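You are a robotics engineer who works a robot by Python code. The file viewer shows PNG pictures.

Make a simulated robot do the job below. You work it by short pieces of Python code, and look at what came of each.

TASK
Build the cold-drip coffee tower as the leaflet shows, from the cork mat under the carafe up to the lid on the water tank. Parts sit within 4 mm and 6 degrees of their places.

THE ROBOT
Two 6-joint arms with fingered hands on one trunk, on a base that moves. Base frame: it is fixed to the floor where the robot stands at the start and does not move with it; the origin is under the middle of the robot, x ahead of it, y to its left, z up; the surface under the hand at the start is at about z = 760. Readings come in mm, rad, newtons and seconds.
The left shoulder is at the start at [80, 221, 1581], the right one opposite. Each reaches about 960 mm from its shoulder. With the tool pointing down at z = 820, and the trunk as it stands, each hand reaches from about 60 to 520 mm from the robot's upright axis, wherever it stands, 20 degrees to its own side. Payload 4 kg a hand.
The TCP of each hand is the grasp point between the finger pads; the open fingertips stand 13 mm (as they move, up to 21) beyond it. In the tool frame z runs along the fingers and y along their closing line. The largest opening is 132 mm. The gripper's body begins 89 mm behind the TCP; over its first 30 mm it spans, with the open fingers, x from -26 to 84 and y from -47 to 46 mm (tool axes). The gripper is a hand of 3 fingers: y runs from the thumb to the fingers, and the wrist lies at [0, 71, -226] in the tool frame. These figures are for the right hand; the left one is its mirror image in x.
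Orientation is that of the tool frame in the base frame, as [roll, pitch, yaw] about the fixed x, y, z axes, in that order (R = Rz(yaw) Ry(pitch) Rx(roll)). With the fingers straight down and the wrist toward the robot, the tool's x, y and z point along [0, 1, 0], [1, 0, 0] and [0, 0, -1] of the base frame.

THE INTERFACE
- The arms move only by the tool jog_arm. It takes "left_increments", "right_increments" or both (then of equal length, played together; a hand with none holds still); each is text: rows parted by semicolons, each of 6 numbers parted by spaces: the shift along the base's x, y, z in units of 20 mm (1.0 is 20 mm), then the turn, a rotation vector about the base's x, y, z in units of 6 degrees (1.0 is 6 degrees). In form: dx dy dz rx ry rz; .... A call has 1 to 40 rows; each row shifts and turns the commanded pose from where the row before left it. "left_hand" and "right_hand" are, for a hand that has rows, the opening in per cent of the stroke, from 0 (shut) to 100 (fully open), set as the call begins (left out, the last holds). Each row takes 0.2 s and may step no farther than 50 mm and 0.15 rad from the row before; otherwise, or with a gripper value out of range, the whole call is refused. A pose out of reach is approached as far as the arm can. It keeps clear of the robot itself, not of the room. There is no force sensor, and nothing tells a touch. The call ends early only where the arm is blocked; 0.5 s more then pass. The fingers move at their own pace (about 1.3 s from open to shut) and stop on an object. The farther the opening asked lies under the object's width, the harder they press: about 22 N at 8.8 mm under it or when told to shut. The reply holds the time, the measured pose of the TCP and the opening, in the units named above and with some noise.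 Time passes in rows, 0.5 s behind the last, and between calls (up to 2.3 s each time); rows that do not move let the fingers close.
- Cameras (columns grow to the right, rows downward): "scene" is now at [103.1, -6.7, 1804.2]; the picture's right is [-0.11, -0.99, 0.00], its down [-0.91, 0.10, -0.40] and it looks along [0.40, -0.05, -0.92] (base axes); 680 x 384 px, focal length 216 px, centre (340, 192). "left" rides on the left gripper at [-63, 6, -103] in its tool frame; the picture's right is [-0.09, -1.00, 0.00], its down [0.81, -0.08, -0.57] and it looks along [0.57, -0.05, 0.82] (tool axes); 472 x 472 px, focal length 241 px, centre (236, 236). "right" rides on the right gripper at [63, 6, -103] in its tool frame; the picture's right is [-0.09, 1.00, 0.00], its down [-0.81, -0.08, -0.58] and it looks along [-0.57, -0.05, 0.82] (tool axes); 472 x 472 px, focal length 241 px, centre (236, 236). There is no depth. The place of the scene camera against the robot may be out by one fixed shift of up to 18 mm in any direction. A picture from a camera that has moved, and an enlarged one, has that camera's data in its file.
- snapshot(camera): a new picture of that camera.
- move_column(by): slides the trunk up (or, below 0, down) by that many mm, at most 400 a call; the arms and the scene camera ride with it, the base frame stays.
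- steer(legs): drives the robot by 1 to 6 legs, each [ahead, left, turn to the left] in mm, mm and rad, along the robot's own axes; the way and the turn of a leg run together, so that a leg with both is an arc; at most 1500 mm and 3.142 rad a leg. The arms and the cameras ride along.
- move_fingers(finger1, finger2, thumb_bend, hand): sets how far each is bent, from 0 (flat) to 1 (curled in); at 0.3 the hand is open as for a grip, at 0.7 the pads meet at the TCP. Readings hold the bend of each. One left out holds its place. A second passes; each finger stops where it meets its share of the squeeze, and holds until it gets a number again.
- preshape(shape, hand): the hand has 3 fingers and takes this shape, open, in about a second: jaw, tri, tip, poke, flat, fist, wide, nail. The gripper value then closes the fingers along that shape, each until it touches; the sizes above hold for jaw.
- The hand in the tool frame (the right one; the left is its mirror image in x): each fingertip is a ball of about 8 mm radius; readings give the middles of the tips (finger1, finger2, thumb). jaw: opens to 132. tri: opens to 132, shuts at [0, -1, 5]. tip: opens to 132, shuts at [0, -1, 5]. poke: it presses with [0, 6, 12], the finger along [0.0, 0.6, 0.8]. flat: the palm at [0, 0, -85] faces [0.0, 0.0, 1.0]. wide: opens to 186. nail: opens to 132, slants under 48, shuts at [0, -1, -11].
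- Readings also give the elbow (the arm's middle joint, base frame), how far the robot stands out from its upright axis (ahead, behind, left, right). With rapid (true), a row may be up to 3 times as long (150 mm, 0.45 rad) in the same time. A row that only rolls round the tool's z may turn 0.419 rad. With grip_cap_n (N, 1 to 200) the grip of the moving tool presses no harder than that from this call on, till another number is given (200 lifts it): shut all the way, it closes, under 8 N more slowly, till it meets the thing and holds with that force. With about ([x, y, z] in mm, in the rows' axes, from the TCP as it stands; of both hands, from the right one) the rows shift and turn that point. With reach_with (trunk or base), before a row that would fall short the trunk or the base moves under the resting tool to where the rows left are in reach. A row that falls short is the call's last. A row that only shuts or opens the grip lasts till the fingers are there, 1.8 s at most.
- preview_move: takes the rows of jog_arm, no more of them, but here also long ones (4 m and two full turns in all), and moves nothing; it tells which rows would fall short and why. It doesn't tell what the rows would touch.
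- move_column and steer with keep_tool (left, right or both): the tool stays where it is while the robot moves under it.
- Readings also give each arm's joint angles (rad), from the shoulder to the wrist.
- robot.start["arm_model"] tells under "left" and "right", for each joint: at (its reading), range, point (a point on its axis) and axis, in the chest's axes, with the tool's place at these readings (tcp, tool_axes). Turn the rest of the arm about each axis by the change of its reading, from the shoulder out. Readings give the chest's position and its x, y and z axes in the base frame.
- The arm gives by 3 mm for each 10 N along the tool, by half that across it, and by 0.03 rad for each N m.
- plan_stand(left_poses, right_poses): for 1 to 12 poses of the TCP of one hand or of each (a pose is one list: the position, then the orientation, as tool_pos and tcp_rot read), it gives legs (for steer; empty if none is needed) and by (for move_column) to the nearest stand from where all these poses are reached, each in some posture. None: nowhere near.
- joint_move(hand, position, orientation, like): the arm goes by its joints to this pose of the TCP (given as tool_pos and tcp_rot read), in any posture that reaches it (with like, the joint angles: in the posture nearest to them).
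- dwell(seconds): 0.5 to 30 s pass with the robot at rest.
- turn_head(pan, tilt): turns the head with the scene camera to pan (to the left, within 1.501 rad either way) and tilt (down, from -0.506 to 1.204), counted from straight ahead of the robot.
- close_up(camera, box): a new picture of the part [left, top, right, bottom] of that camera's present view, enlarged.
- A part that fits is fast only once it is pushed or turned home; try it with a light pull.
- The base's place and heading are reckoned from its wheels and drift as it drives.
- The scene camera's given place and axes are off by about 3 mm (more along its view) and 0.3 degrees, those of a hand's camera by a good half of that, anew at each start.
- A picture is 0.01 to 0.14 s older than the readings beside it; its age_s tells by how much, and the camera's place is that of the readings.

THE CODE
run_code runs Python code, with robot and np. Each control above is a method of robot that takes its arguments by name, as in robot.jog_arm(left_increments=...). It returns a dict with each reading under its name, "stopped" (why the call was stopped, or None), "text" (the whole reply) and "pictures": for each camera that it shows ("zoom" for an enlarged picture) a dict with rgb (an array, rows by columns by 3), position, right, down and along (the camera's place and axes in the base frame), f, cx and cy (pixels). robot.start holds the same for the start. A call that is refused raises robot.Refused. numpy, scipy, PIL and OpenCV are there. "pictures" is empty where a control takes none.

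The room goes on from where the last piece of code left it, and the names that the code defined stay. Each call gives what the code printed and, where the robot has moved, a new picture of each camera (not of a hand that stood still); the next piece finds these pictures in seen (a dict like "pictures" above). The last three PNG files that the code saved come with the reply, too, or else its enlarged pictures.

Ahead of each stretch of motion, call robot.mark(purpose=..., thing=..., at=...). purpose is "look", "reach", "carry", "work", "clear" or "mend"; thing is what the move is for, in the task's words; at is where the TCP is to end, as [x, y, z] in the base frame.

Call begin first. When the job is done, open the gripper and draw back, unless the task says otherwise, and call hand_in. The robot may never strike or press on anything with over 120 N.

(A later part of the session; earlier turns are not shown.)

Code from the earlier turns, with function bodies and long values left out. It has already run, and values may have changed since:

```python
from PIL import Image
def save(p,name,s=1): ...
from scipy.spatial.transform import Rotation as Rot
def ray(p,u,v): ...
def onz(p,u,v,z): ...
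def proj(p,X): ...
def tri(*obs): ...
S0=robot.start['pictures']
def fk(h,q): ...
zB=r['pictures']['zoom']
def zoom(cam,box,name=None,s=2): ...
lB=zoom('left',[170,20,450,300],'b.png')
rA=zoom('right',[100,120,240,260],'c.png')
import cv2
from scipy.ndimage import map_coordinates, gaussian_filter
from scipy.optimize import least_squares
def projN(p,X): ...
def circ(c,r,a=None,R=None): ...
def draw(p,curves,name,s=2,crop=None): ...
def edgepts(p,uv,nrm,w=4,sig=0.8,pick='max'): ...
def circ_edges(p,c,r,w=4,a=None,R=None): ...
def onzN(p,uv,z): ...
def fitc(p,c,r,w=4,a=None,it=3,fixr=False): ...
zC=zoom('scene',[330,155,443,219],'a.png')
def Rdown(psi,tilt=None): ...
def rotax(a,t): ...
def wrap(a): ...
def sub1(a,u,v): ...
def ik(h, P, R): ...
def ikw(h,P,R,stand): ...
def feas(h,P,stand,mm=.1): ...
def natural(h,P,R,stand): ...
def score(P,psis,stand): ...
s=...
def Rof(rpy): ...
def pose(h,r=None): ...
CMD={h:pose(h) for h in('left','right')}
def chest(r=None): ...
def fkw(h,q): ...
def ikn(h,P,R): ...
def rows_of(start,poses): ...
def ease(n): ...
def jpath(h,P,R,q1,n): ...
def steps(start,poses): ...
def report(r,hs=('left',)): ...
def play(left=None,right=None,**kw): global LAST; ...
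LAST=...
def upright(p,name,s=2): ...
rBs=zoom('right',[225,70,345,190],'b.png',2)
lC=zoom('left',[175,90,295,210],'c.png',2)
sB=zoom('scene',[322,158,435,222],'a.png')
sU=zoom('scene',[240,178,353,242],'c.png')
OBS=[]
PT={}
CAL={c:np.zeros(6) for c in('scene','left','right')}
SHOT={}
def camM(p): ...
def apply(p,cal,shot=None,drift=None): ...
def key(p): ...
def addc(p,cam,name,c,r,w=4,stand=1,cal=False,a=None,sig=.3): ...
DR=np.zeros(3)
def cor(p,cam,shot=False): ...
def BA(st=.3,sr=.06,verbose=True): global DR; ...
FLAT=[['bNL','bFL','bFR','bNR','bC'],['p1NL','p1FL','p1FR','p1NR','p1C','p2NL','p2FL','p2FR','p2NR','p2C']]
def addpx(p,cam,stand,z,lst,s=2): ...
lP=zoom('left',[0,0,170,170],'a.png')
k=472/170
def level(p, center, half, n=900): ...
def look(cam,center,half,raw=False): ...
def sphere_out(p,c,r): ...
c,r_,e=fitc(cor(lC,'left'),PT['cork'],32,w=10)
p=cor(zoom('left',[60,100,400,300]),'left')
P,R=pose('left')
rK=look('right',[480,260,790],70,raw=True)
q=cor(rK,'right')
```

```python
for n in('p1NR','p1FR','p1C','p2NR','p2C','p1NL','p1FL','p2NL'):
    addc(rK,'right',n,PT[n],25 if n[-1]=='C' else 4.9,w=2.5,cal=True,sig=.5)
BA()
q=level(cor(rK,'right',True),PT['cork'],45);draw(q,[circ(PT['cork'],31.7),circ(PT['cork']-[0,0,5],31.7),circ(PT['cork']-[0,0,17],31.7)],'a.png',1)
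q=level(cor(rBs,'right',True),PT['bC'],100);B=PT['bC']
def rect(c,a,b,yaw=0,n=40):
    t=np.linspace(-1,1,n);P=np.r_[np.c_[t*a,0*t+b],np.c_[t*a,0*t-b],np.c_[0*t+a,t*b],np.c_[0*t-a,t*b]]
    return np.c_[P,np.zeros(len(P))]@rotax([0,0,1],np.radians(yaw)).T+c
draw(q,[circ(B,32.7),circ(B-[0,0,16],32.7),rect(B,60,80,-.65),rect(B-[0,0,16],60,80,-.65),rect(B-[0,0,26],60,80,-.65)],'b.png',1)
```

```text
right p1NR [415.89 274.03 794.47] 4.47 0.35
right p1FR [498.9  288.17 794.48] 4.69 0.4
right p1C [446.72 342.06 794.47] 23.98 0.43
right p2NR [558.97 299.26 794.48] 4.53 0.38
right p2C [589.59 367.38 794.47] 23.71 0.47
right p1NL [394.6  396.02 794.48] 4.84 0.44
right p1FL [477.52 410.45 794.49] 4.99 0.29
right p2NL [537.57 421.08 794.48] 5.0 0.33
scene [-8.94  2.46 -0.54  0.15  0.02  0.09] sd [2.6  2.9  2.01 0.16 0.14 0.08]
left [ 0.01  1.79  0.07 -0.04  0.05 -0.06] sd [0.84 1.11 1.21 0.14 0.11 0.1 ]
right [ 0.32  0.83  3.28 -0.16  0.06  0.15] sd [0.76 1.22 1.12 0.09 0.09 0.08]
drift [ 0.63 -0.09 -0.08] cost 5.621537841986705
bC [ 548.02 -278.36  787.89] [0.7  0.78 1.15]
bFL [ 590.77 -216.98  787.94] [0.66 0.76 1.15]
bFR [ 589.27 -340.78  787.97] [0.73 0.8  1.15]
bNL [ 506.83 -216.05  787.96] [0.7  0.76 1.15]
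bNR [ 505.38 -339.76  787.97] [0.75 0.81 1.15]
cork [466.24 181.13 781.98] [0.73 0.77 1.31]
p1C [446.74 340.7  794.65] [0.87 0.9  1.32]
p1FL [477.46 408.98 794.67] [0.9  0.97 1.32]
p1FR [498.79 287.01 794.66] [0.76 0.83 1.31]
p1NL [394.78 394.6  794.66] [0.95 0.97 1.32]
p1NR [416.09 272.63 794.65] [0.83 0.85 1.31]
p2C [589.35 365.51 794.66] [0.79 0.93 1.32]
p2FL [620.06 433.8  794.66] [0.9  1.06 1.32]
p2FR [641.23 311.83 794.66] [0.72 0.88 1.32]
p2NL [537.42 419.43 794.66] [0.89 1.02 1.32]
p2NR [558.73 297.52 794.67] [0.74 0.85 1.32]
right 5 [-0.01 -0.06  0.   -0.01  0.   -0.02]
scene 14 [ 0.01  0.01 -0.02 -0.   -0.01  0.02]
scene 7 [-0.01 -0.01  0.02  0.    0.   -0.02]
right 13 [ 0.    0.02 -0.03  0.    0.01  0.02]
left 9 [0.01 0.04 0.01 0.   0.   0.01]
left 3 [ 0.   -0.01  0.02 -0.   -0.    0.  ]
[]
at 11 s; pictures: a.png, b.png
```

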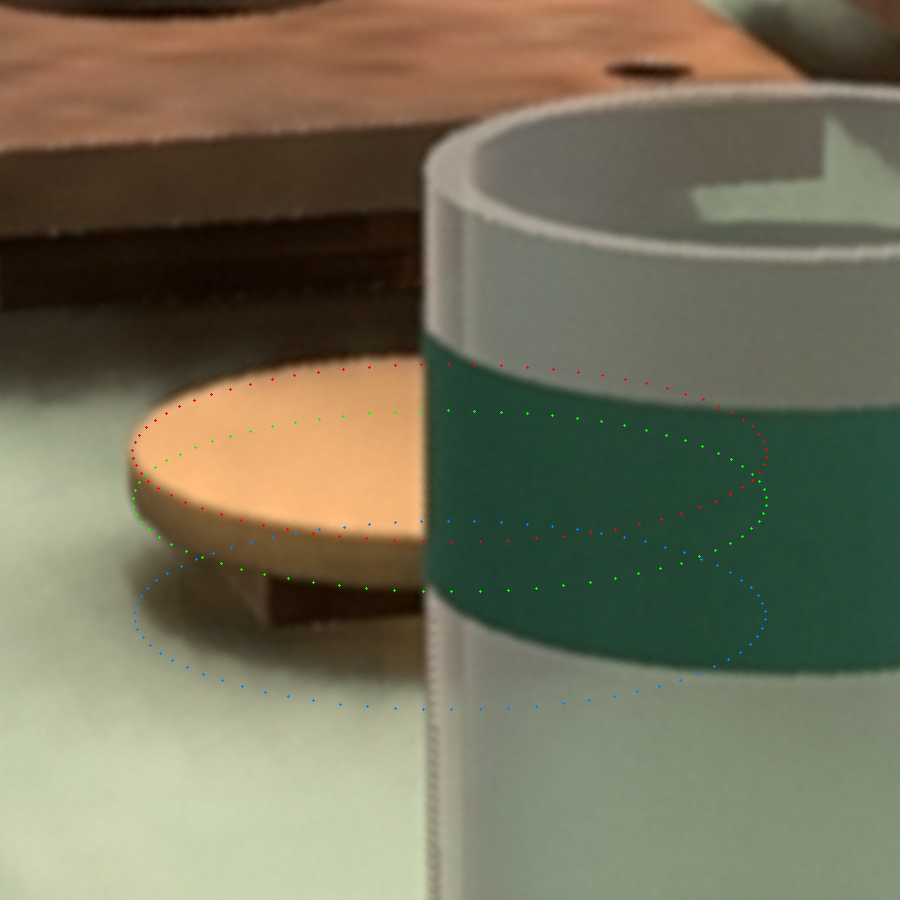

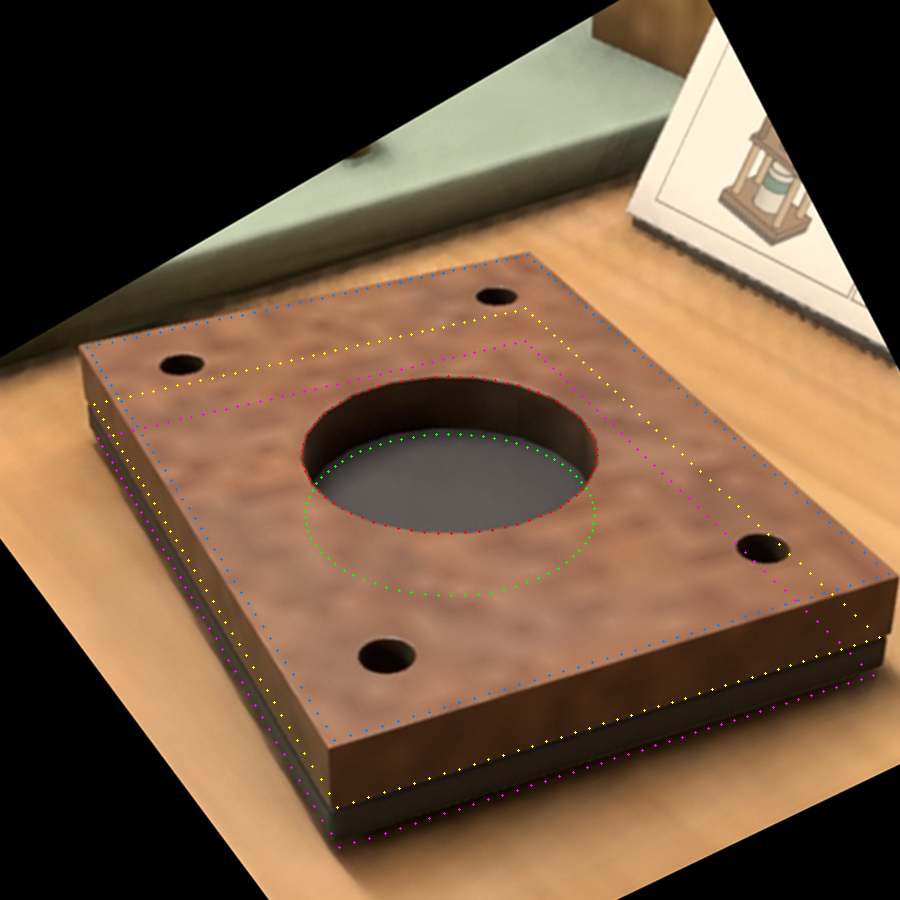

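```python
from scipy.spatial.transform import Slerp
def path(h,wps,vmax=220,acc=500,wmax=.62,start=None):
    # wps: list of (P,R or None,speed or None,corner radius); returns poses at 0.2 s
    P0,R0_=start or CMD[h];Ps=[np.array(P0,float)];Rs=[R0_];vs=[];rs=[0]
    for w in wps:
        w=list(w)+[None]*(4-len(w));Ps.append(np.array(w[0],float));Rs.append(Rs[-1] if w[1] is None else w[1]);vs.append(w[2] or vmax);rs.append(w[3] or 0)
    n=len(Ps)-1;L=[max(np.linalg.norm(Ps[i+1]-Ps[i]),1e-3) for i in range(n)];sl=Slerp(np.arange(n+1),Rot.from_matrix(np.array(Rs)))
    u=np.concatenate([np.linspace(i,i+1,300,endpoint=False) for i in range(n)]+[[n]])
    X=np.stack([np.interp(u,np.arange(n+1),np.array(Ps)[:,k]) for k in range(3)],1);uo=u.copy()
    for i in range(1,n):
        r=min(rs[i],L[i-1]*.49 if rs[i-1] else L[i-1],L[i]*.49 if (i+1<n and rs[i+1]) else L[i])
        if r<=0: continue
        a=i-r/L[i-1];b=i+r/L[i];m=(u>=a)&(u<=b);t=np.where(u[m]<i,(u[m]-a)/(i-a)/2,.5+(u[m]-i)/(b-i)/2)[:,None]
        A=Ps[i]+(Ps[i-1]-Ps[i])*r/L[i-1];Bb=Ps[i]+(Ps[i+1]-Ps[i])*r/L[i]
        X[m]=(1-t)**2*A+2*t*(1-t)*Ps[i]+t*t*Bb;uo[m]=((1-t)**2*a+2*t*(1-t)*i+t*t*b)[:,0]
    RR=sl(np.clip(uo,0,n));dl=np.linalg.norm(np.diff(X,axis=0),axis=1);da=(RR[1:]*RR[:-1].inv()).magnitude()
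    ds=np.maximum(np.maximum(dl,da*vmax/wmax),1e-6);seg=np.minimum(u.astype(int),n-1);v=np.array(vs,float)[seg];v[0]=v[-1]=0
    for i in range(1,len(v)): v[i]=min(v[i],np.sqrt(v[i-1]**2+2*acc*ds[i-1]))
    for i in range(len(v)-2,-1,-1): v[i]=min(v[i],np.sqrt(v[i+1]**2+2*acc*ds[i]))
    t=np.r_[0,np.cumsum(2*ds/(v[1:]+v[:-1]))];N=max(1,int(np.ceil(t[-1]/.2)));tt=np.linspace(0,t[-1],N+1)[1:]
    Xs=np.stack([np.interp(tt,t,X[:,k]) for k in range(3)],1);Rr=sl(np.clip(np.interp(tt,t,uo),0,n)).as_matrix()
    return [(Xs[i],Rr[i]) for i in range(N)]
def check(h,ps):
    m=[];D=[]
    for P,R in ps:
        s=ikn(h,P,R);m.append(s[1] if s else -9);D.append(s[2] if s else 999)
    print('rows',len(ps),'margin',round(min(m),2),'at',int(np.argmin(m)),'reach',round(max(D)),'step',np.array(steps(CMD[h],ps)))
    return min(m)>0.02 and max(D)<716
def go(wps,h='left',force=False,**kw):
    pk={k:kw.pop(k) for k in('vmax','acc','wmax') if k in kw}
    ps=path(h,wps,**pk)
    if not check(h,ps) and not force: raise RuntimeError('path not ok')
    for i in range(0,len(ps),40):
        r=play(**{h:ps[i:i+40]},**kw)
        if r['stopped']: raise RuntimeError(r['stopped'])
    return r
def grip(val,cap=None,h='left',n=1):
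    kw={h+'_hand':val}
    if cap: kw['grip_cap_n']=cap
    r=play(**{h:[CMD[h]]*n},**kw);print('tips',r[h+'_fingertips'],r[h+'_bend']);return r
G=np.array([466.3,181.0,786.6])
robot.mark(purpose='reach',thing='cork mat',at=G.tolist())
r=go([(G+[0,0,20],Rdown(120)),(G,None,60)],left_hand=60)
print(r['left_fingertips'])
q=level(look('right',PT['cork'],60),PT['cork'],60);draw(q,[circ(PT['cork'],31.7)],'a.png',1)
q=look('left',PT['cork'],55);c,r_,e=fitc(q,[466.2,181.1,782.5],31.7,w=8);print(c,r_,e);P,R=pose('left');print('in tool',R.T@(c-P))
draw(q,[circ(c,r_)]+[sphere_out(q,P+R@np.array(t),8) for t in LAST['left_fingertips']],'b.png',2)
```

```text
rows 6 margin 0.44 at 0 reach 534 step [33.74  0.  ]
left t 12.8 pos [466.  180.6 787.1] err [-0.3 -0.4  0.5] rot err deg [ 0.13  0.07 -0.06] w 79.7 chest z 1451.5 stopped None
[[-12.3, 47.3, 5.7], [12.1, 46.8, 5.1], [0.2, -49.4, 5.2]]
[466.85 182.49 782.5 ] 31.46005870428734 0.06576624095849404
in tool [-1.68  1.2   4.6 ]
at 13 s; pictures: scene, left, a.png, b.png
```

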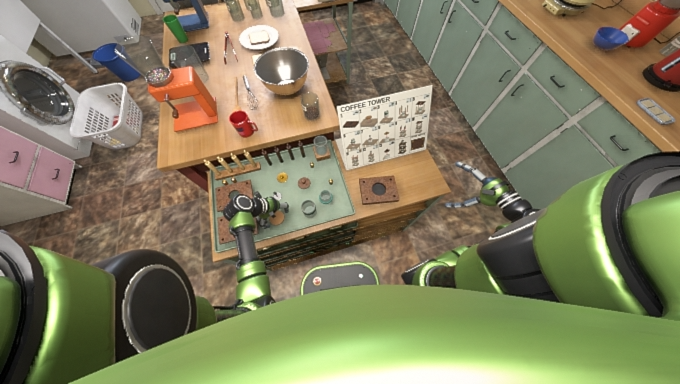

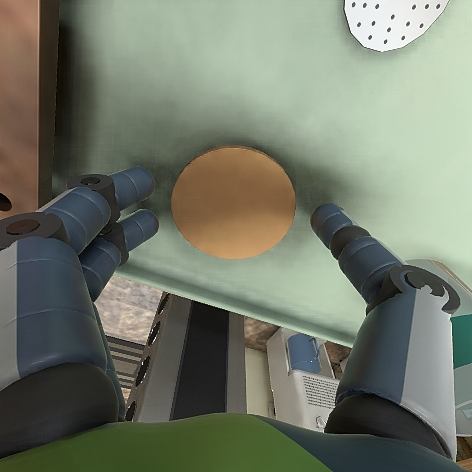

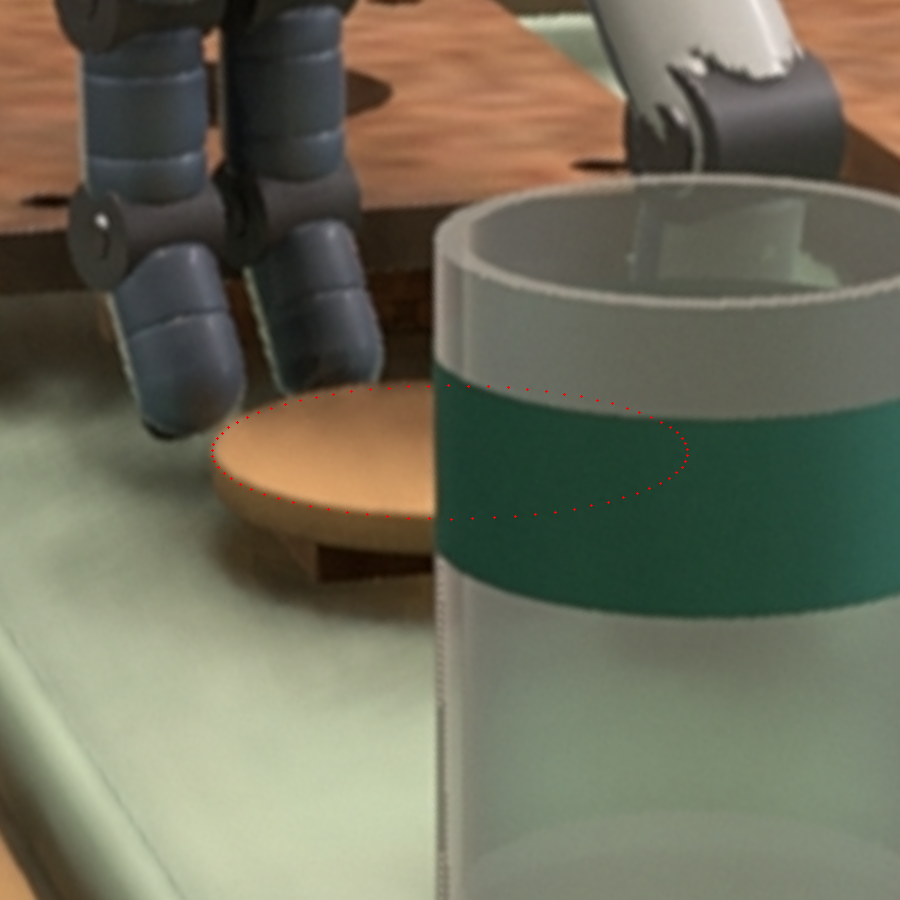

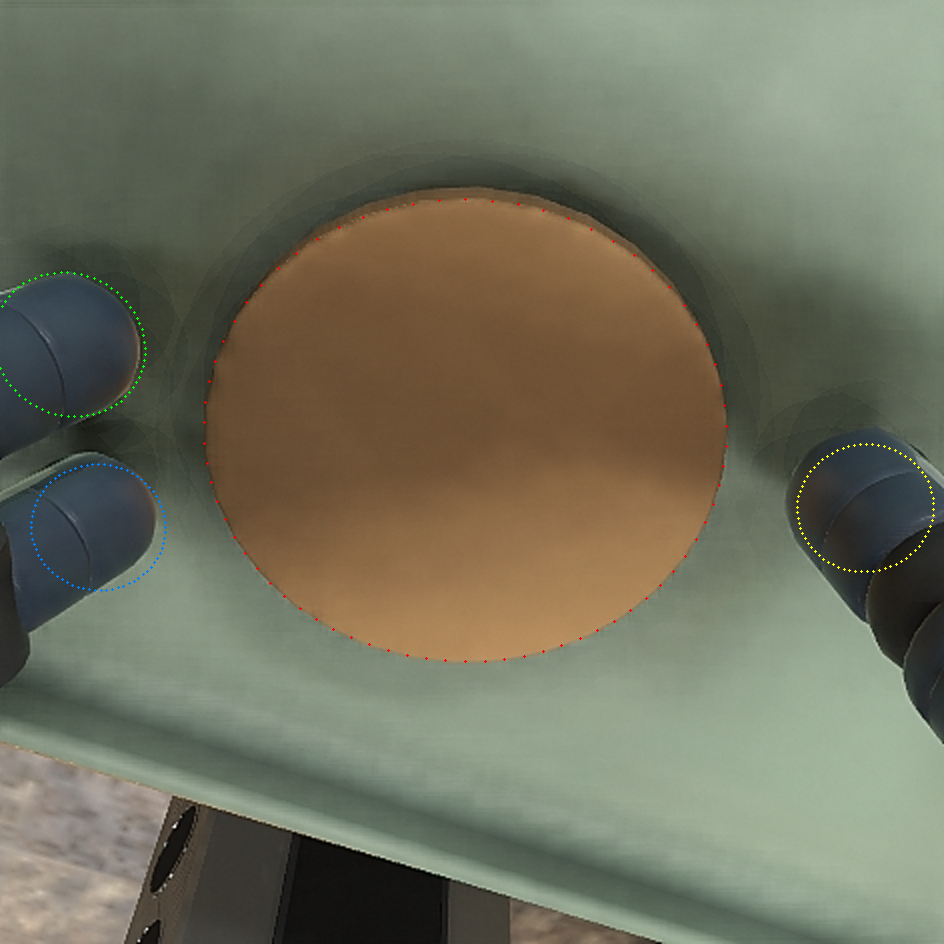

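```python
print(LAST['left_tool_pos'],LAST['left_tcp_rot'],LAST['pictures']['left']['position'],LAST['pictures']['left']['along']*100,LAST['pictures']['left']['age_s'])
for i in range(4):
    s=robot.snapshot(camera='left');p=s['pictures']['left'];print(s.get('time'),s.get('left_tool_pos'),s.get('left_tcp_rot'),p['position'],p['along']*100,p['age_s'],s.get('left_fingertips'))
print(s['text'])
```

```text
Traceback (most recent call last):
  File "code20", line 2, in <module>
    print(LAST['left_tool_pos'],LAST['left_tcp_rot'],LAST['pictures']['left']['position'],LAST['pictures']['left']['along']*100,LAST['pictures']['left']['age_s'])
                                                     ~~~~~~~~~~~~~~~~^^^^^^^^
KeyError: 'left'
at 13 s; pictures: none, as the robot has not moved
```

```python
print(LAST['left_tool_pos'],LAST['left_tcp_rot'],LAST['pictures'].keys())
print(seen['left']['position'],seen['left']['along']*100)
for i in range(4):
    s=robot.snapshot(camera='left');p=s['pictures']['left'];print(s.get('time'),s.get('left_tool_pos'),s.get('left_tcp_rot'),p['position'],p['along']*100,p['age_s'],s.get('left_fingertips'))
print(s['text'])
```

```text
[466.0, 180.6, 787.1] [3.139, 0.0, -2.619] dict_keys([])
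[518.4 217.3 888.7] [-47.11 -33.21 -81.72]
None None None [518.4 217.3 888.7] [-47.11 -33.21 -81.72] 0.036 None
None None None [518.4 217.3 888.7] [-47.11 -33.21 -81.72] 0.036 None
None None None [518.4 217.3 888.7] [-47.11 -33.21 -81.72] 0.036 None
None None None [518.4 217.3 888.7] [-47.11 -33.21 -81.72] 0.036 None
taken
at 13 s; pictures: none, as the robot has not moved
```

```python
MOUNT={}
for h in('left','right'):
    P,R=pose(h,robot.start);p=S0[h];MOUNT[h]=(R.T@(p['position']-P),R.T@camM(p));print(MOUNT[h])
def toolpose(p,h='left'):
    t,M=MOUNT[h];R=camM(p)@M.T;U,_,Vt=np.linalg.svd(R);R=U@Vt;return p['position']-R@t,R
def now(h='left'):
    P,R=toolpose(robot.snapshot(camera=h)['pictures'][h],h);return P,R
def errnow(h='left'):
    P,R=now(h);print('now',P,'err',P-CMD[h][0],'rot',np.degrees(Rot.from_matrix(R@CMD[h][1].T).as_rotvec()));return P,R
errnow()
CMD0=CMD['left']
r=play(left=[(CMD0[0]+[0.3,0.5,-0.5],CMD0[1])]*4,left_hand=35,grip_cap_n=10);print(r['left_fingertips'])
errnow()
q=look('left',PT['cork'],55);c,r_,e=fitc(q,[466.8,182,782],31.7,w=8);print(c,r_,e);P,R=now('left');print('in tool',R.T@(c-P))
draw(q,[circ(c,r_)]+[sphere_out(q,P+R@np.array(t),8) for t in LAST['left_fingertips']],'b.png',2)
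q=level(look('right',PT['cork'],60),PT['cork'],60);draw(q,[circ(PT['cork'],31.7)],'a.png',1)
```

```text
(array([ -63.1 ,    4.53, -102.64]), array([[-0.09,  0.81,  0.57],
       [-1.  , -0.08, -0.05],
       [-0.  , -0.58,  0.82]]))
(array([  63.69,    5.08, -101.07]), array([[-0.1 , -0.82, -0.57],
       [ 1.  , -0.08, -0.06],
       [ 0.  , -0.57,  0.82]]))
now [465.78 181.98 786.12] err [-0.52  0.98 -0.48] rot [ 0.07  0.12 -0.04]
left t 14.3 pos [466.1 181.5 787.8] err [-0.5  0.   1.7] rot err deg [0.13 0.07 0.06] w 55.5 chest z 1451.5 stopped None
[[-12.5, 34.4, 4.5], [11.4, 36.0, 4.9], [-0.3, -37.4, 4.5]]
now [466.15 182.01 786.66] err [-0.45  0.51  0.56] rot [0.09 0.06 0.08]
[466.99 181.66 782.  ] 31.750284729801095 0.06964487857322155
in tool [-0.55 -0.74  4.66]
at 14 s; pictures: scene, left, b.png, a.png
```

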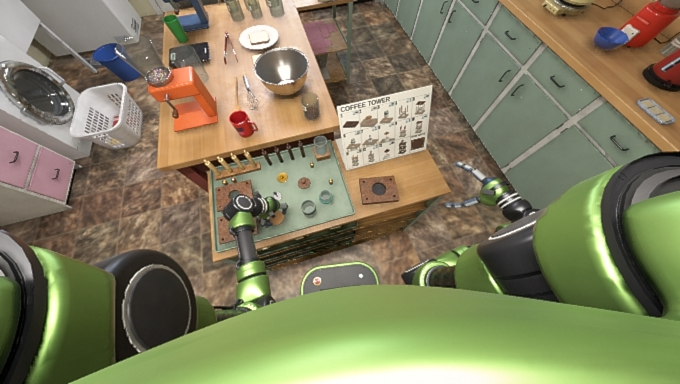

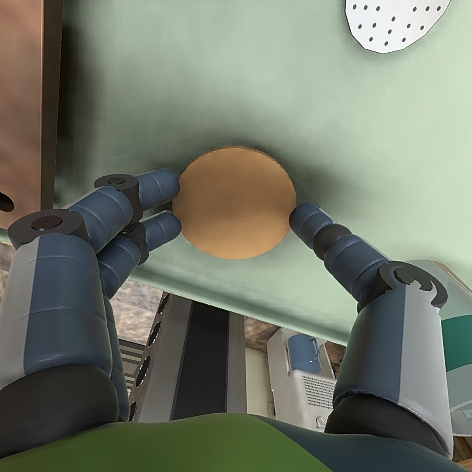

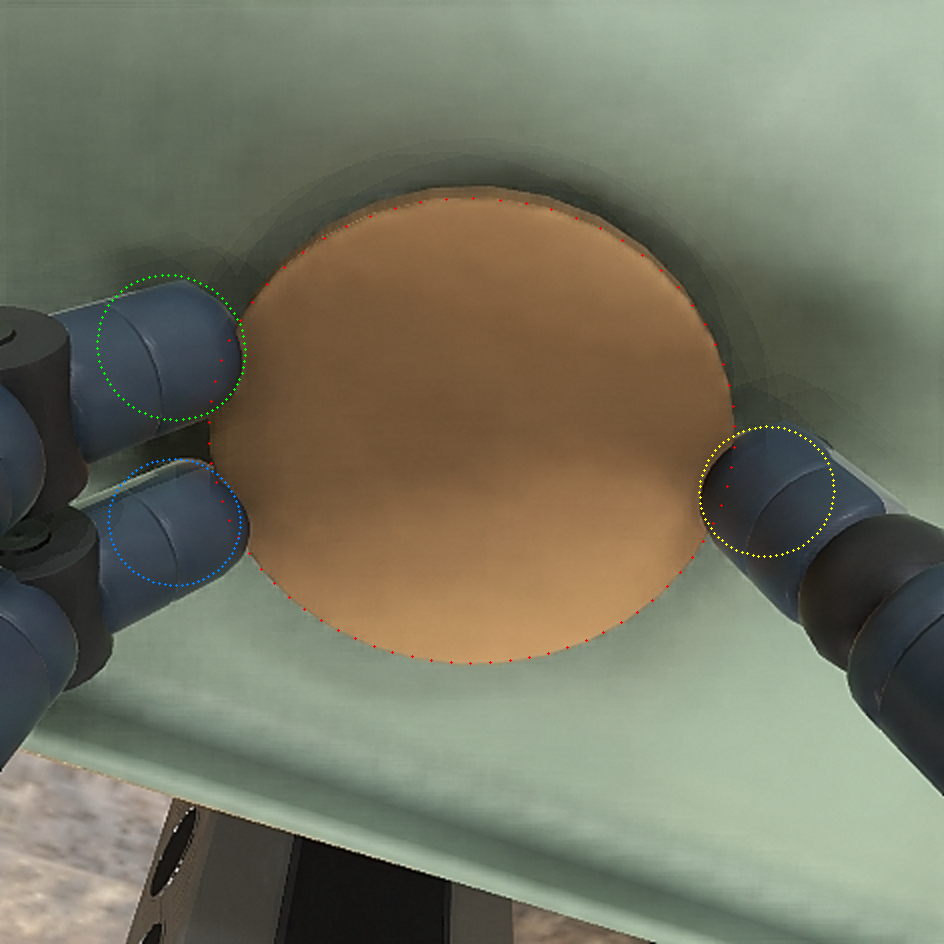

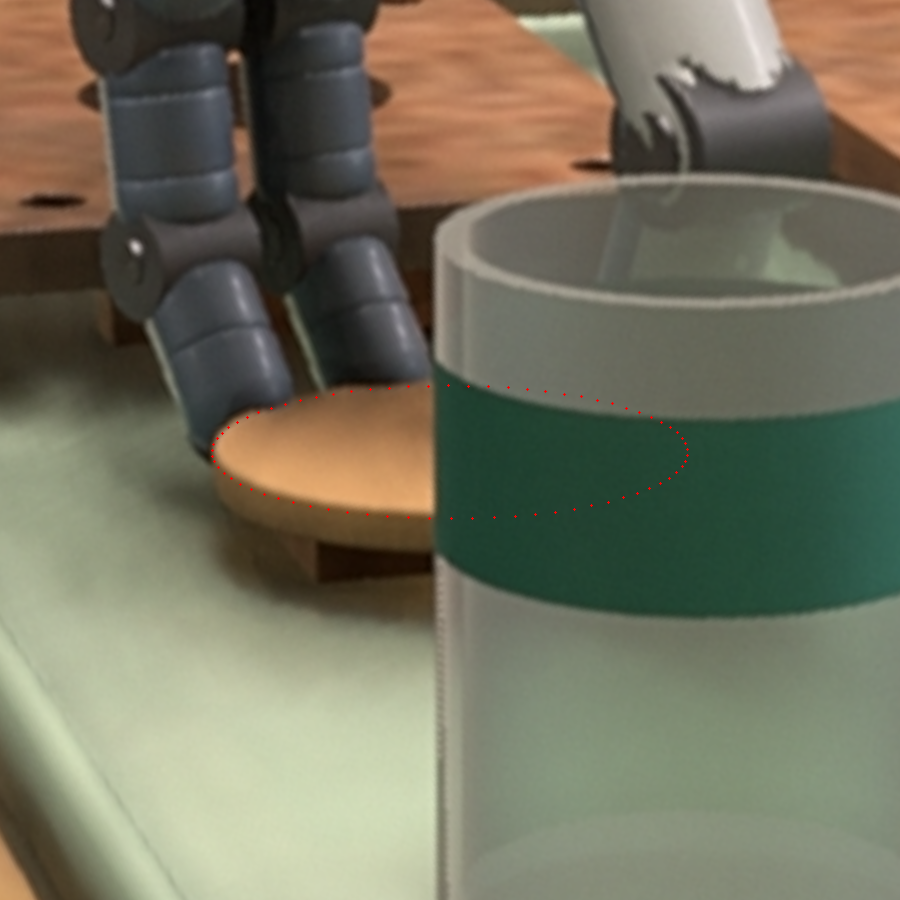

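```python
B=PT['bC'].copy()
robot.mark(purpose='carry',thing='cork mat',at=[548,-278.4,800])
P0=CMD['left'][0]
r=go([(P0+[0,0,15],None,70),([P0[0]+5,P0[1]-10,900],None,None,50),([540,-230,900],Rdown(100),None,70),([B[0],B[1],825],Rdown(100))]);print(r['left_fingertips'])
errnow()
lK=look('left',B+[0,0,10],95,raw=True);q=cor(lK,'left');P,R=now()
draw(q,[circ(PT[n],5.2) for n in('bNL','bFL','bFR','bNR')]+[circ(B,32.7),circ(P+R@[-.55,-.74,4.66],31.7)],'a.png',2)
q=level(look('right',B+[0,0,20],70),B+[0,0,20],70);draw(q,[circ(B,32.7),circ(P+R@[-.55,-.74,4.66],31.7)],'b.png',1)
```

```text
rows 16 margin 0.47 at 3 reach 674 step [43.88  0.04]
left t 18.0 pos [ 546.7 -278.6  822.9] err [-1.32 -0.24 -2.1 ] rot err deg [ 0.17 -0.09  0.  ] w 55.4 chest z 1452.5 stopped None
[[-12.5, 34.4, 4.5], [11.4, 36.0, 4.9], [-0.3, -37.4, 4.5]]
now [ 546.18 -277.45  823.51] err [-1.84  0.92 -1.49] rot [ 0.06 -0.03 -0.05]
at 18 s; pictures: scene, left, a.png, b.png
```

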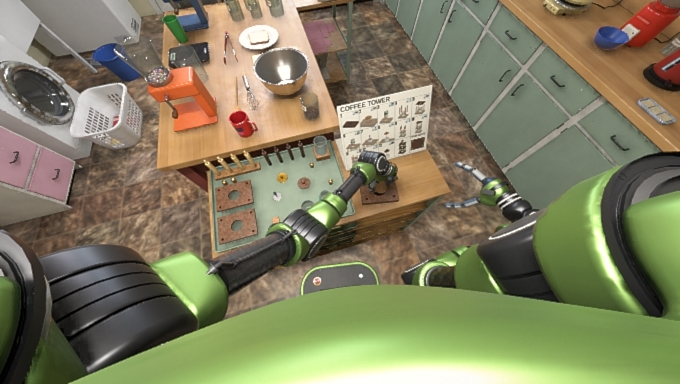

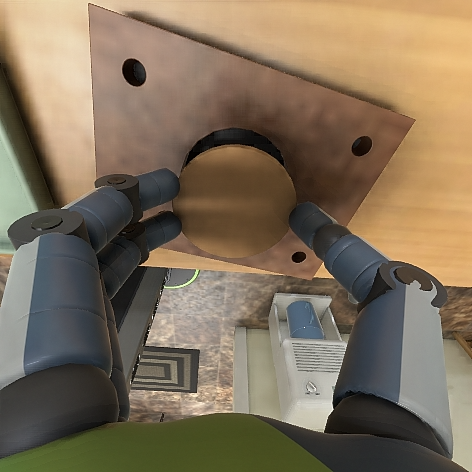

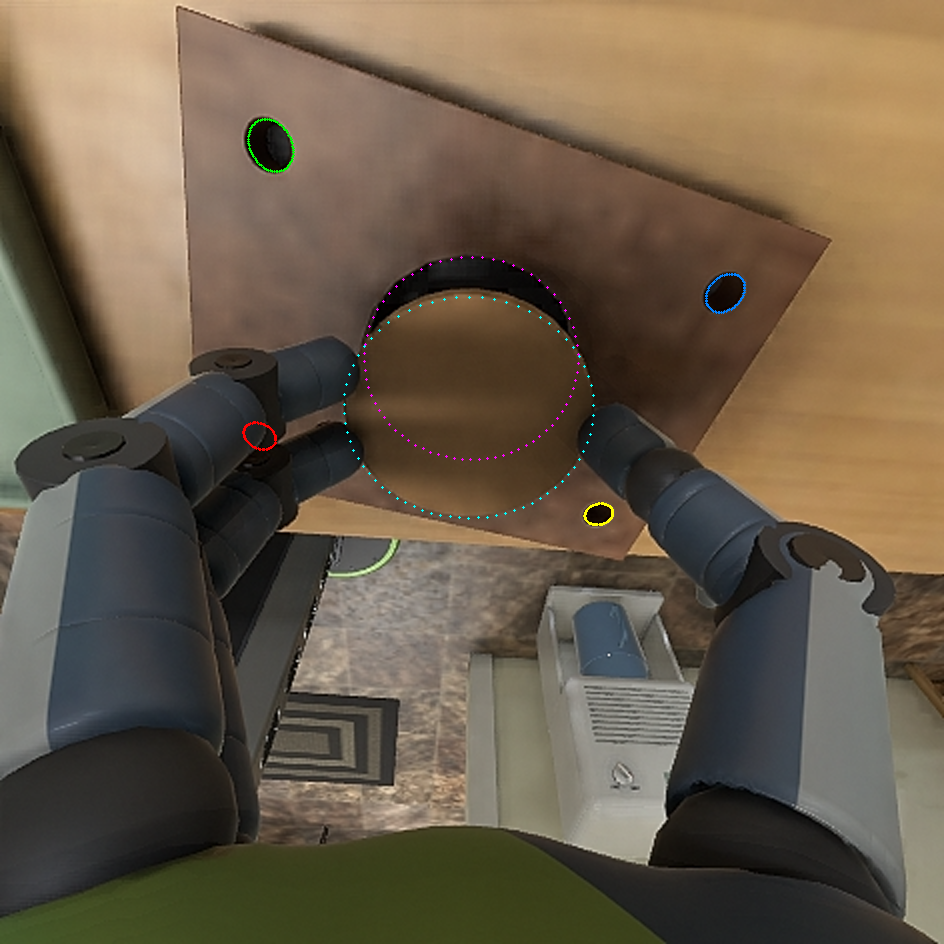

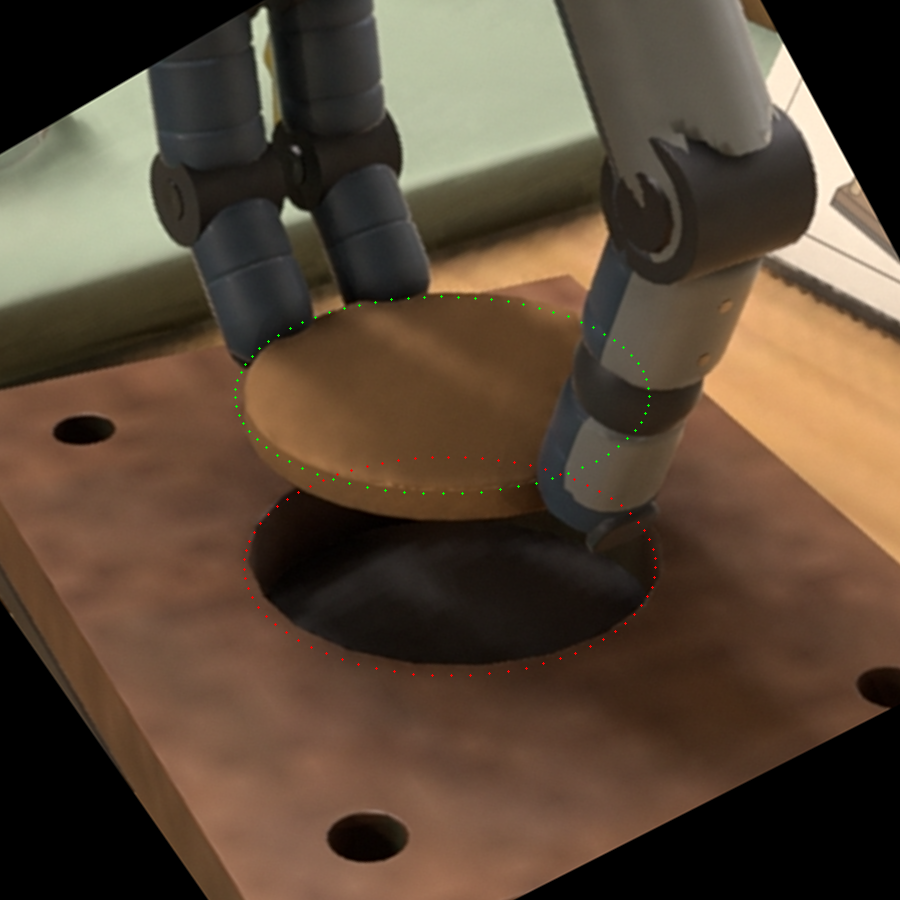

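```python
BY=np.degrees(np.arctan2(*((PT['bFL']+PT['bFR']-PT['bNL']-PT['bNR'])[[1,0]])));B=np.mean([PT[n] for n in('bNL','bFL','bFR','bNR')],0);print(B,BY)
def HOLES(B_=None,yaw=None):
    B_=B if B_ is None else B_;Rz=rotax([0,0,1],np.radians(BY if yaw is None else yaw))
    return {n:B_+Rz@np.array([a,b,0.]) for n,a,b in(('NL',-42,62),('FL',42,62),('FR',42,-62),('NR',-42,-62))}
def C_(c,r,R=None,n=40,a0=0,a1=360):
    a=np.radians(np.linspace(a0,a1,n,endpoint=False));return np.stack([circ(c,r,a,R),circ(c,r,a+.01,R)],1)
def L_(a,b,n=20):
    t=np.linspace(.04,.96,n)[:,None];a=np.array(a,float);b=np.array(b,float);X=a+(b-a)*t;return np.stack([X,X+(b-a)*.005],1)
def RECT_(c,a,b,R,n=20,sides=(0,1,2,3)):
    K=[np.array(c)+R@np.array([i*a,j*b,0]) for i,j in((1,1),(1,-1),(-1,-1),(-1,1))]
    return [L_(K[i],K[(i+1)%4],n) for i in sides]
def SIL_(p,a,b,r,n=20):
    a=np.array(a,float);b=np.array(b,float);ax=(b-a)/np.linalg.norm(b-a);v=p['position']-a;v-=ax*(ax@v);D=np.linalg.norm(v);v/=D;w=np.cross(ax,v)
    cs=r/D;sn=np.sqrt(max(1-cs*cs,1e-6));return [L_(a+r*(cs*v+s*sn*w),b+r*(cs*v+s*sn*w),n) for s in(1,-1)]
def ARC_(p,c,r,R=None,near=True,n=24,half=75):
    R=np.eye(3) if R is None else R;v=R.T@(p['position']-np.array(c,float));a=np.degrees(np.arctan2(v[1],v[0]))+(0 if near else 180)
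    return C_(c,r,R,n,a-half,a+half)
def SPH_(p,c,r,n=40,a0=0,a1=360):
    c=np.array(c,float);d=c-p['position'];D=np.linalg.norm(d);d=d/D;a=np.array([0,0,1.])-d*d[2];a/=np.linalg.norm(a);R=np.stack([a,np.cross(d,a),d],1)
    return C_(c-d*r*r/D,r*np.sqrt(1-r*r/D/D),R,n,a0,a1)
def prep(p):
    if '_g' not in p:
        img=np.sqrt(np.asarray(p['rgb']).astype(float))*16;p['_g']=[gaussian_filter(img[...,k],.8) for k in range(3)]
    return p['_g']
def search(p,uv,nr,w,near=.6):
    g3=prep(p);t=np.arange(-w-1,w+1.01,.2);U=uv[:,:1]+t*nr[:,:1]-.5;V=uv[:,1:]+t*nr[:,1:]-.5;Hh,W=g3[0].shape
    ok=(U.min(1)>0)&(V.min(1)>0)&(U.max(1)<W-1)&(V.max(1)<Hh-1)
    pr=np.stack([sum(map_coordinates(g,[V+o*nr[:,:1],U-o*nr[:,1:]],order=1,mode='nearest') for o in(-1,0,1))/3 for g in g3],2)
    pr=gaussian_filter(pr,(0,2,0),mode='nearest');g=np.linalg.norm(np.gradient(pr,axis=1),axis=2)*5
    pk=np.zeros_like(g,bool);pk[:,1:-1]=(g[:,1:-1]>=g[:,:-2])&(g[:,1:-1]>g[:,2:]);pk[:,np.abs(t)>w]=False
    sc=np.where(pk,g*(1-near*np.abs(t)/w),0);i=sc.argmax(1);k=np.arange(len(i));ic=np.clip(i,1,len(t)-2)
    a,b,c=g[k,ic-1],g[k,ic],g[k,ic+1];off=t[i]+.2*np.clip((a-c)/(2*(a-2*b+c)-1e-9),-.5,.5)
    return off,np.where(ok&(sc.max(1)>0),g[k,i],0)
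def fitm(views,x0,sig,ws=(8,4,2.5,2),gmin=2.0,show=None,s=2,quiet=False):
    # views(x) -> list of (picture with pose, list of curves)
    x0=np.array(x0,float);sig=np.array(sig,float);x=x0.copy()
    def flat(x):
        out=[]
        for p,cs in views(x):
            X=np.concatenate(cs);out.append((p,projN(p,X[:,0]),projN(p,X[:,1])))
        return out
    for w in ws:
        T_=[]
        for p,uv,uv2 in flat(x):
            t=uv2-uv;nr=np.stack([t[:,1],-t[:,0]],1);nr/=np.linalg.norm(nr,axis=1)[:,None]+1e-12
            off,g=search(p,uv,nr,w);T_.append((uv+nr*off[:,None],nr,np.where(g>gmin,np.minimum(1,g/(3*gmin)),0)))
        def res(x,raw=False):
            rr=[((uv-e)*nr).sum(1) for (p,uv,_),(e,nr,wt) in zip(flat(x),T_)]
            if raw: return rr
            cs=max(.5,w/4);o=[wt*np.sign(r)*cs*np.sqrt(np.log1p((r/cs)**2))/.7 for r,(e,nr,wt) in zip(rr,T_)]
            return np.r_[np.concatenate(o),(x-x0)/sig]
        f=least_squares(res,x,x_scale=np.minimum(sig,1));x=f.x
    rr=res(x,True);sd=np.sqrt(np.diag(np.linalg.inv(f.jac.T@f.jac)))
    if not quiet: print('  fit',x,'sd',sd,'inl',[f'{((np.abs(r)<.8)&(T[2]>0)).sum()}/{len(r)}' for r,T in zip(rr,T_)])
    if show:
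        ims=[]
        for (p,uv,_),r,T in zip(flat(x),rr,T_):
            im=cv2.resize(np.asarray(p['rgb']).astype('uint8'),None,fx=s,fy=s,interpolation=cv2.INTER_CUBIC)
            im=(255*(im/255)**.75).astype('uint8')
            for (u,v),ri,wt in zip(uv*s,r,T[2]):
                if 0<=u<im.shape[1] and 0<=v<im.shape[0]: cv2.circle(im,(int(u),int(v)),1,(0,255,0) if abs(ri)<.8 and wt>0 else (255,0,0),-1)
            ims.append(im)
        hh=max(i.shape[0] for i in ims);Image.fromarray(np.concatenate([np.pad(i,((0,hh-i.shape[0]),(0,0),(0,0))) for i in ims],1)).save(show)
    return x
def moved(p,d,about):
    prep(p);Rm=Rot.from_rotvec(np.radians(d[3:6])).as_matrix();q=dict(p);about=np.array(about,float)
    q.update(position=about+Rm@(p['position']-about)+d[:3],right=Rm@p['right'],down=Rm@p['down'],along=Rm@p['along']);return q
def base_curves(p=None,holes=('NL','FL','FR','NR'),recess=False,sides=(0,1,2,3)):
    Hs=HOLES();cs=[C_(Hs[n],5.2,n=30) for n in holes]+RECT_(B,61,81,rotax([0,0,1],np.radians(BY)),30,sides)
    if recess: cs.append(C_(B,32.7,n=40))
    return cs
def reg(p,curves,show=None,about=None,ws=(8,4,2.5,2),sr=.2,st=1.):
    about=B if about is None else about
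    d=fitm(lambda d:[(moved(p,d,p['position']),curves)],np.zeros(6),[st]*3+[sr]*3,ws=ws,show=show);q=moved(p,d,p['position']);q['d']=d
    Rm=Rot.from_rotvec(np.radians(d[3:6])).as_matrix();print('  shift at target',d[:3]+(Rm-np.eye(3))@(about-p['position']));return q
ql=reg(cor(lK,'left'),base_curves(),'a.png')
qr=reg(look('right',B+[0,0,10],90),base_curves(),'b.png')
P,R=now();c0=P+R@[-.55,-.74,4.66]
def Rt(x): return Rot.from_rotvec(np.radians([x[0],x[1],0])).as_matrix()
x=fitm(lambda x:[(q,[C_(x[:3],x[3],Rt(x[4:6]),60),ARC_(q,x[:3]-Rt(x[4:6])@[0,0,5],x[3],Rt(x[4:6]),half=55)]) for q in(ql,qr)],np.r_[c0,31.7,0,0],[3,3,3,.3,2,2],show='c.png',s=1.7)
print('cork - B',x[:3]-B,'tool',R.T@(x[:3]-P))
```

```text
[ 548.06 -278.39  787.96] -0.6650434954816531
  fit [-0.8  -0.67 -1.03 -0.02 -0.11  0.05] sd [0.26 0.38 0.16 0.12 0.1  0.05] inl ['165/240']
  shift at target [-0.52 -0.77 -1.14]
  fit [ 0.75  2.85 -1.71 -0.15  0.21 -0.02] sd [0.39 0.27 0.53 0.05 0.07 0.05] inl ['134/240']
  shift at target [ 0.05  2.2  -3.12]
  fit [ 547.06 -278.61  817.73   31.51    0.09    0.06] sd [0.06 0.07 0.07 0.04 0.17 0.19] inl ['65/84', '55/84']
cork - B [-1.01 -0.22 29.77] tool [-0.65 -1.31  5.78]
at 18 s; pictures: a.png, b.png, c.png
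```

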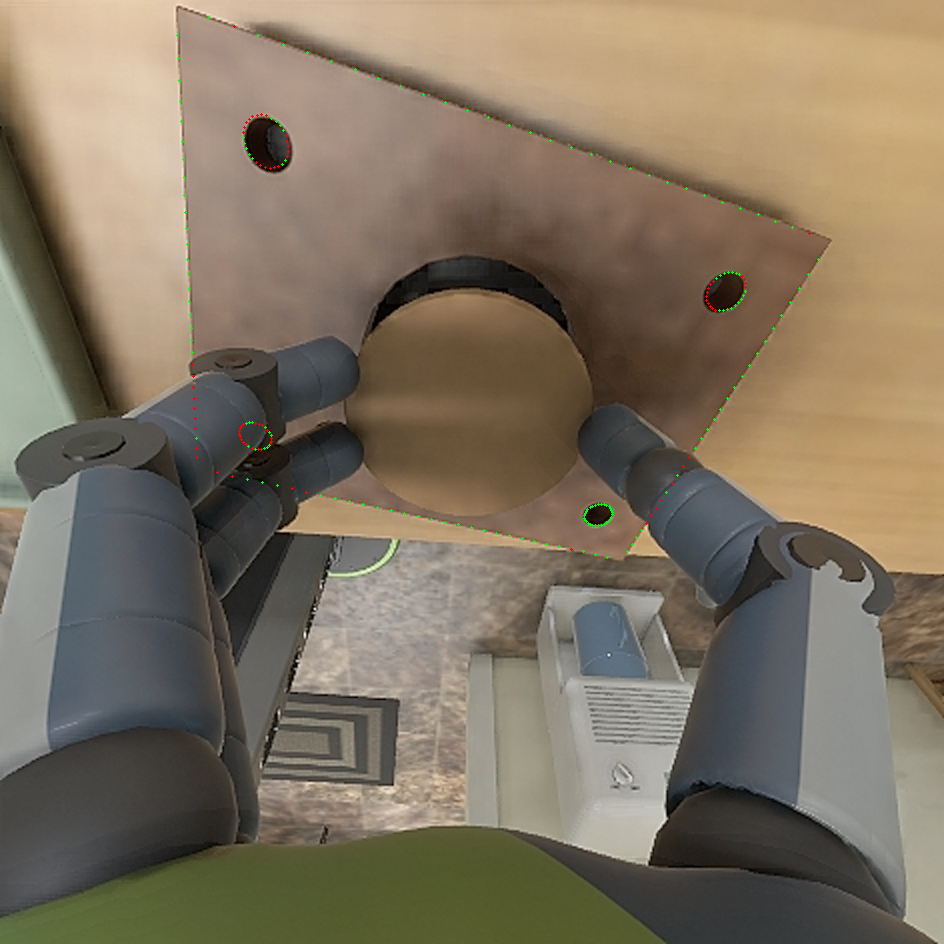

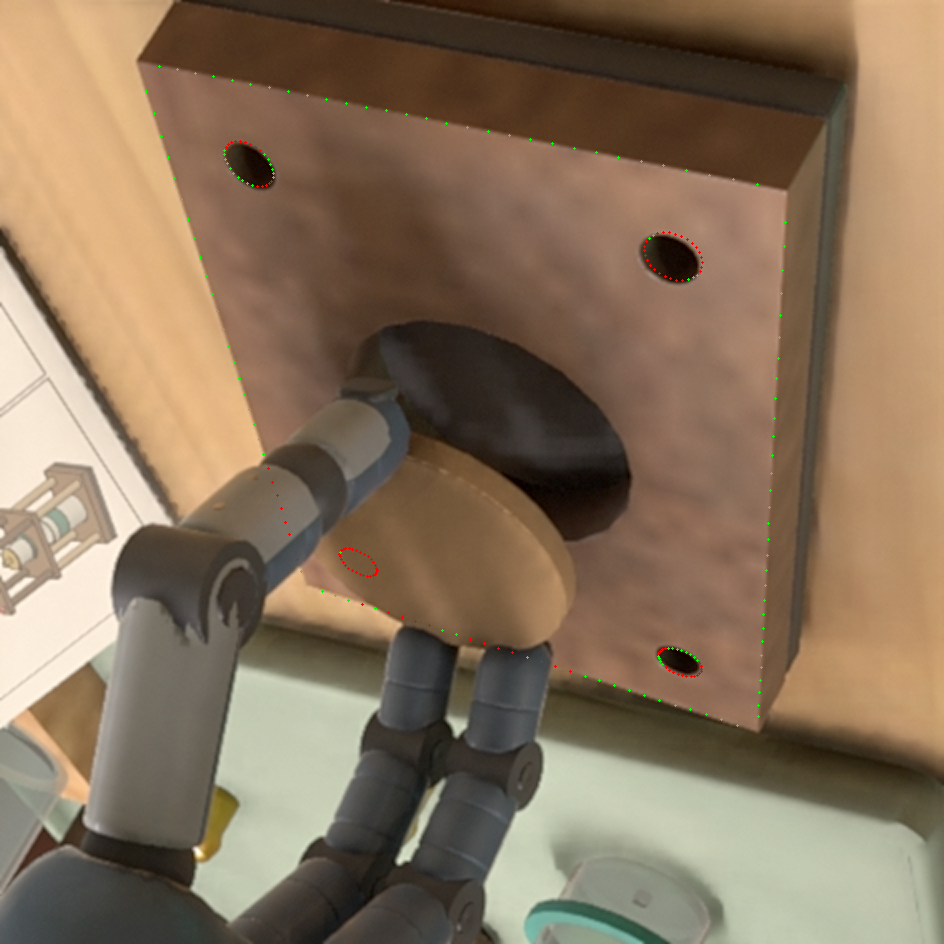

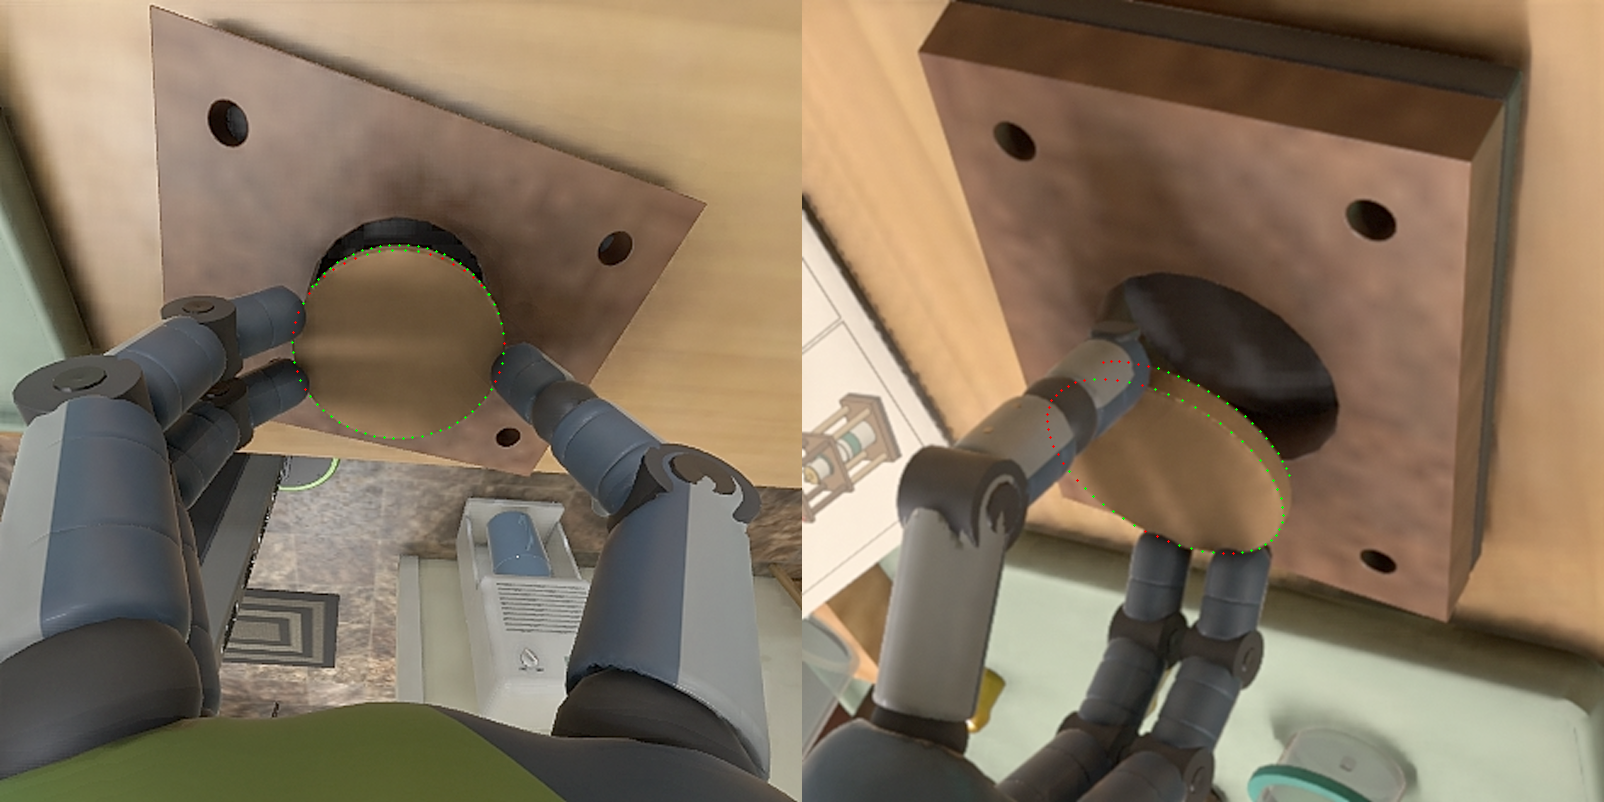

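```python
Rb=rotax([0,0,1],np.radians(BY))
def bc(a,b,r,holes=('NL','FL','FR','NR')):
    Hs=HOLES();return [C_(Hs[n],r,n=30) for n in holes]+RECT_(B,a,b,Rb,30)
for p,hs in((cor(rBs,'right',True),('NL','FL','FR','NR')),(cor(sB,'scene',True),('NL','FL','FR','NR')),(cor(lK,'left'),('FL','FR','NR')),(apply(rA,CAL['right'],None,DR),('NL','FL','FR','NR'))):
    fitm(lambda x:[(moved(p,x[3:],p['position']),bc(*x[:3],hs))],[60.5,80.5,5.2,0,0,0,0,0,0],[3,3,1,1,1,1,.2,.2,.2],ws=(6,4,2.5,2))
```

```text
fit [61.79 81.98  5.12  0.08 -0.63 -0.24  0.06 -0.03  0.04] sd [0.08 0.09 0.04 0.38 0.27 0.43 0.05 0.05 0.04] inl ['234/240']
  fit [61.79 81.83  5.17 -0.42  0.33  0.81  0.   -0.01 -0.01] sd [0.09 0.11 0.05 0.88 0.9  0.8  0.05 0.05 0.04] inl ['230/240']
  fit [61.75 81.87  5.47 -0.16 -0.64  0.28  0.03 -0.11 -0.02] sd [0.08 0.1  0.04 0.26 0.37 0.17 0.12 0.1  0.04] inl ['184/210']
  fit [61.74 81.84  5.23  0.15  0.29  0.52 -0.01 -0.01 -0.01] sd [0.07 0.08 0.04 0.59 0.49 0.48 0.08 0.09 0.04] inl ['237/240']
at 18 s; pictures: none, as the robot has not moved
```

```python
def base_curves(holes=('NL','FL','FR','NR'),recess=False,sides=(0,1,2,3),r=5.25):
    Hs=HOLES();cs=[C_(Hs[n],r,n=30) for n in holes]+RECT_(B,61.78,81.87,rotax([0,0,1],np.radians(BY)),30,sides)
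    if recess: cs.append(C_(B,32.7,n=40))
    return cs
def corkpos(c0,show='c.png'):
    ql=reg(look('left',B+[0,0,10],95),base_curves(('FL','FR','NR')))
    qr=reg(look('right',B+[0,0,10],90),base_curves(('NL','FR','NR')))
    x=fitm(lambda x:[(q,[C_(x[:3],x[3],Rt(x[4:6]),60),ARC_(q,x[:3]-Rt(x[4:6])@[0,0,5],x[3],Rt(x[4:6]),half=55)]) for q in(ql,qr)],np.r_[c0,31.5,0,0],[3,3,3,.3,2,2],ws=(5,3,2,2),show=show,s=1.7)
    print('cork - B',x[:3]-B);return x
x=corkpos(x[:3])
def nudge(d,v=60,**kw):
    P,R=CMD['left'];return go([(P+np.array(d,float),R,v)],**kw)
r=nudge(B+[0,0,9.5]-x[:3],50);errnow()
x=corkpos(B+[0,0,9.5])
```

```text
fit [-0.   -0.68  0.21  0.04 -0.06 -0.03] sd [0.24 0.39 0.14 0.12 0.09 0.05] inl ['183/210']
  shift at target [ 0.12 -0.54  0.15]
  fit [-1.83 -0.02 -0.88 -0.07 -0.01 -0.08] sd [0.33 0.22 0.39 0.04 0.05 0.04] inl ['192/210']
  shift at target [-1.36 -0.49 -1.22]
  fit [ 547.04 -278.54  817.85   31.89    0.08   -0.11] sd [0.05 0.07 0.07 0.04 0.16 0.19] inl ['67/84', '59/84']
cork - B [-1.02 -0.15 29.89]
rows 3 margin 0.73 at 0 reach 686 step [8.47 0.  ]
left t 19.0 pos [ 547.1 -279.2  804.8] err [-1.94 -0.99  0.19] rot err deg [ 0.11 -0.1   0.06] w 55.4 chest z 1452.5 stopped None
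now [ 547.82 -278.51  804.65] err [-1.22 -0.3   0.04] rot [ 0.04 -0.09  0.06]
  fit [-0.82  0.29  0.97  0.06 -0.04 -0.12] sd [0.18 0.33 0.12 0.11 0.08 0.04] inl ['175/210']
  shift at target [-0.75  0.53  0.91]
  fit [-1.82 -0.03 -0.98 -0.06 -0.02 -0.07] sd [0.34 0.22 0.38 0.04 0.05 0.04] inl ['190/210']
  shift at target [-1.35 -0.45 -1.26]
  fit [ 547.77 -278.51  799.38   31.84   -0.69    0.64] sd [0.07 0.08 0.21 0.05 0.32 0.42] inl ['62/84', '42/84']
cork - B [-0.3  -0.11 11.42]
at 19 s; pictures: scene, left, c.png
```

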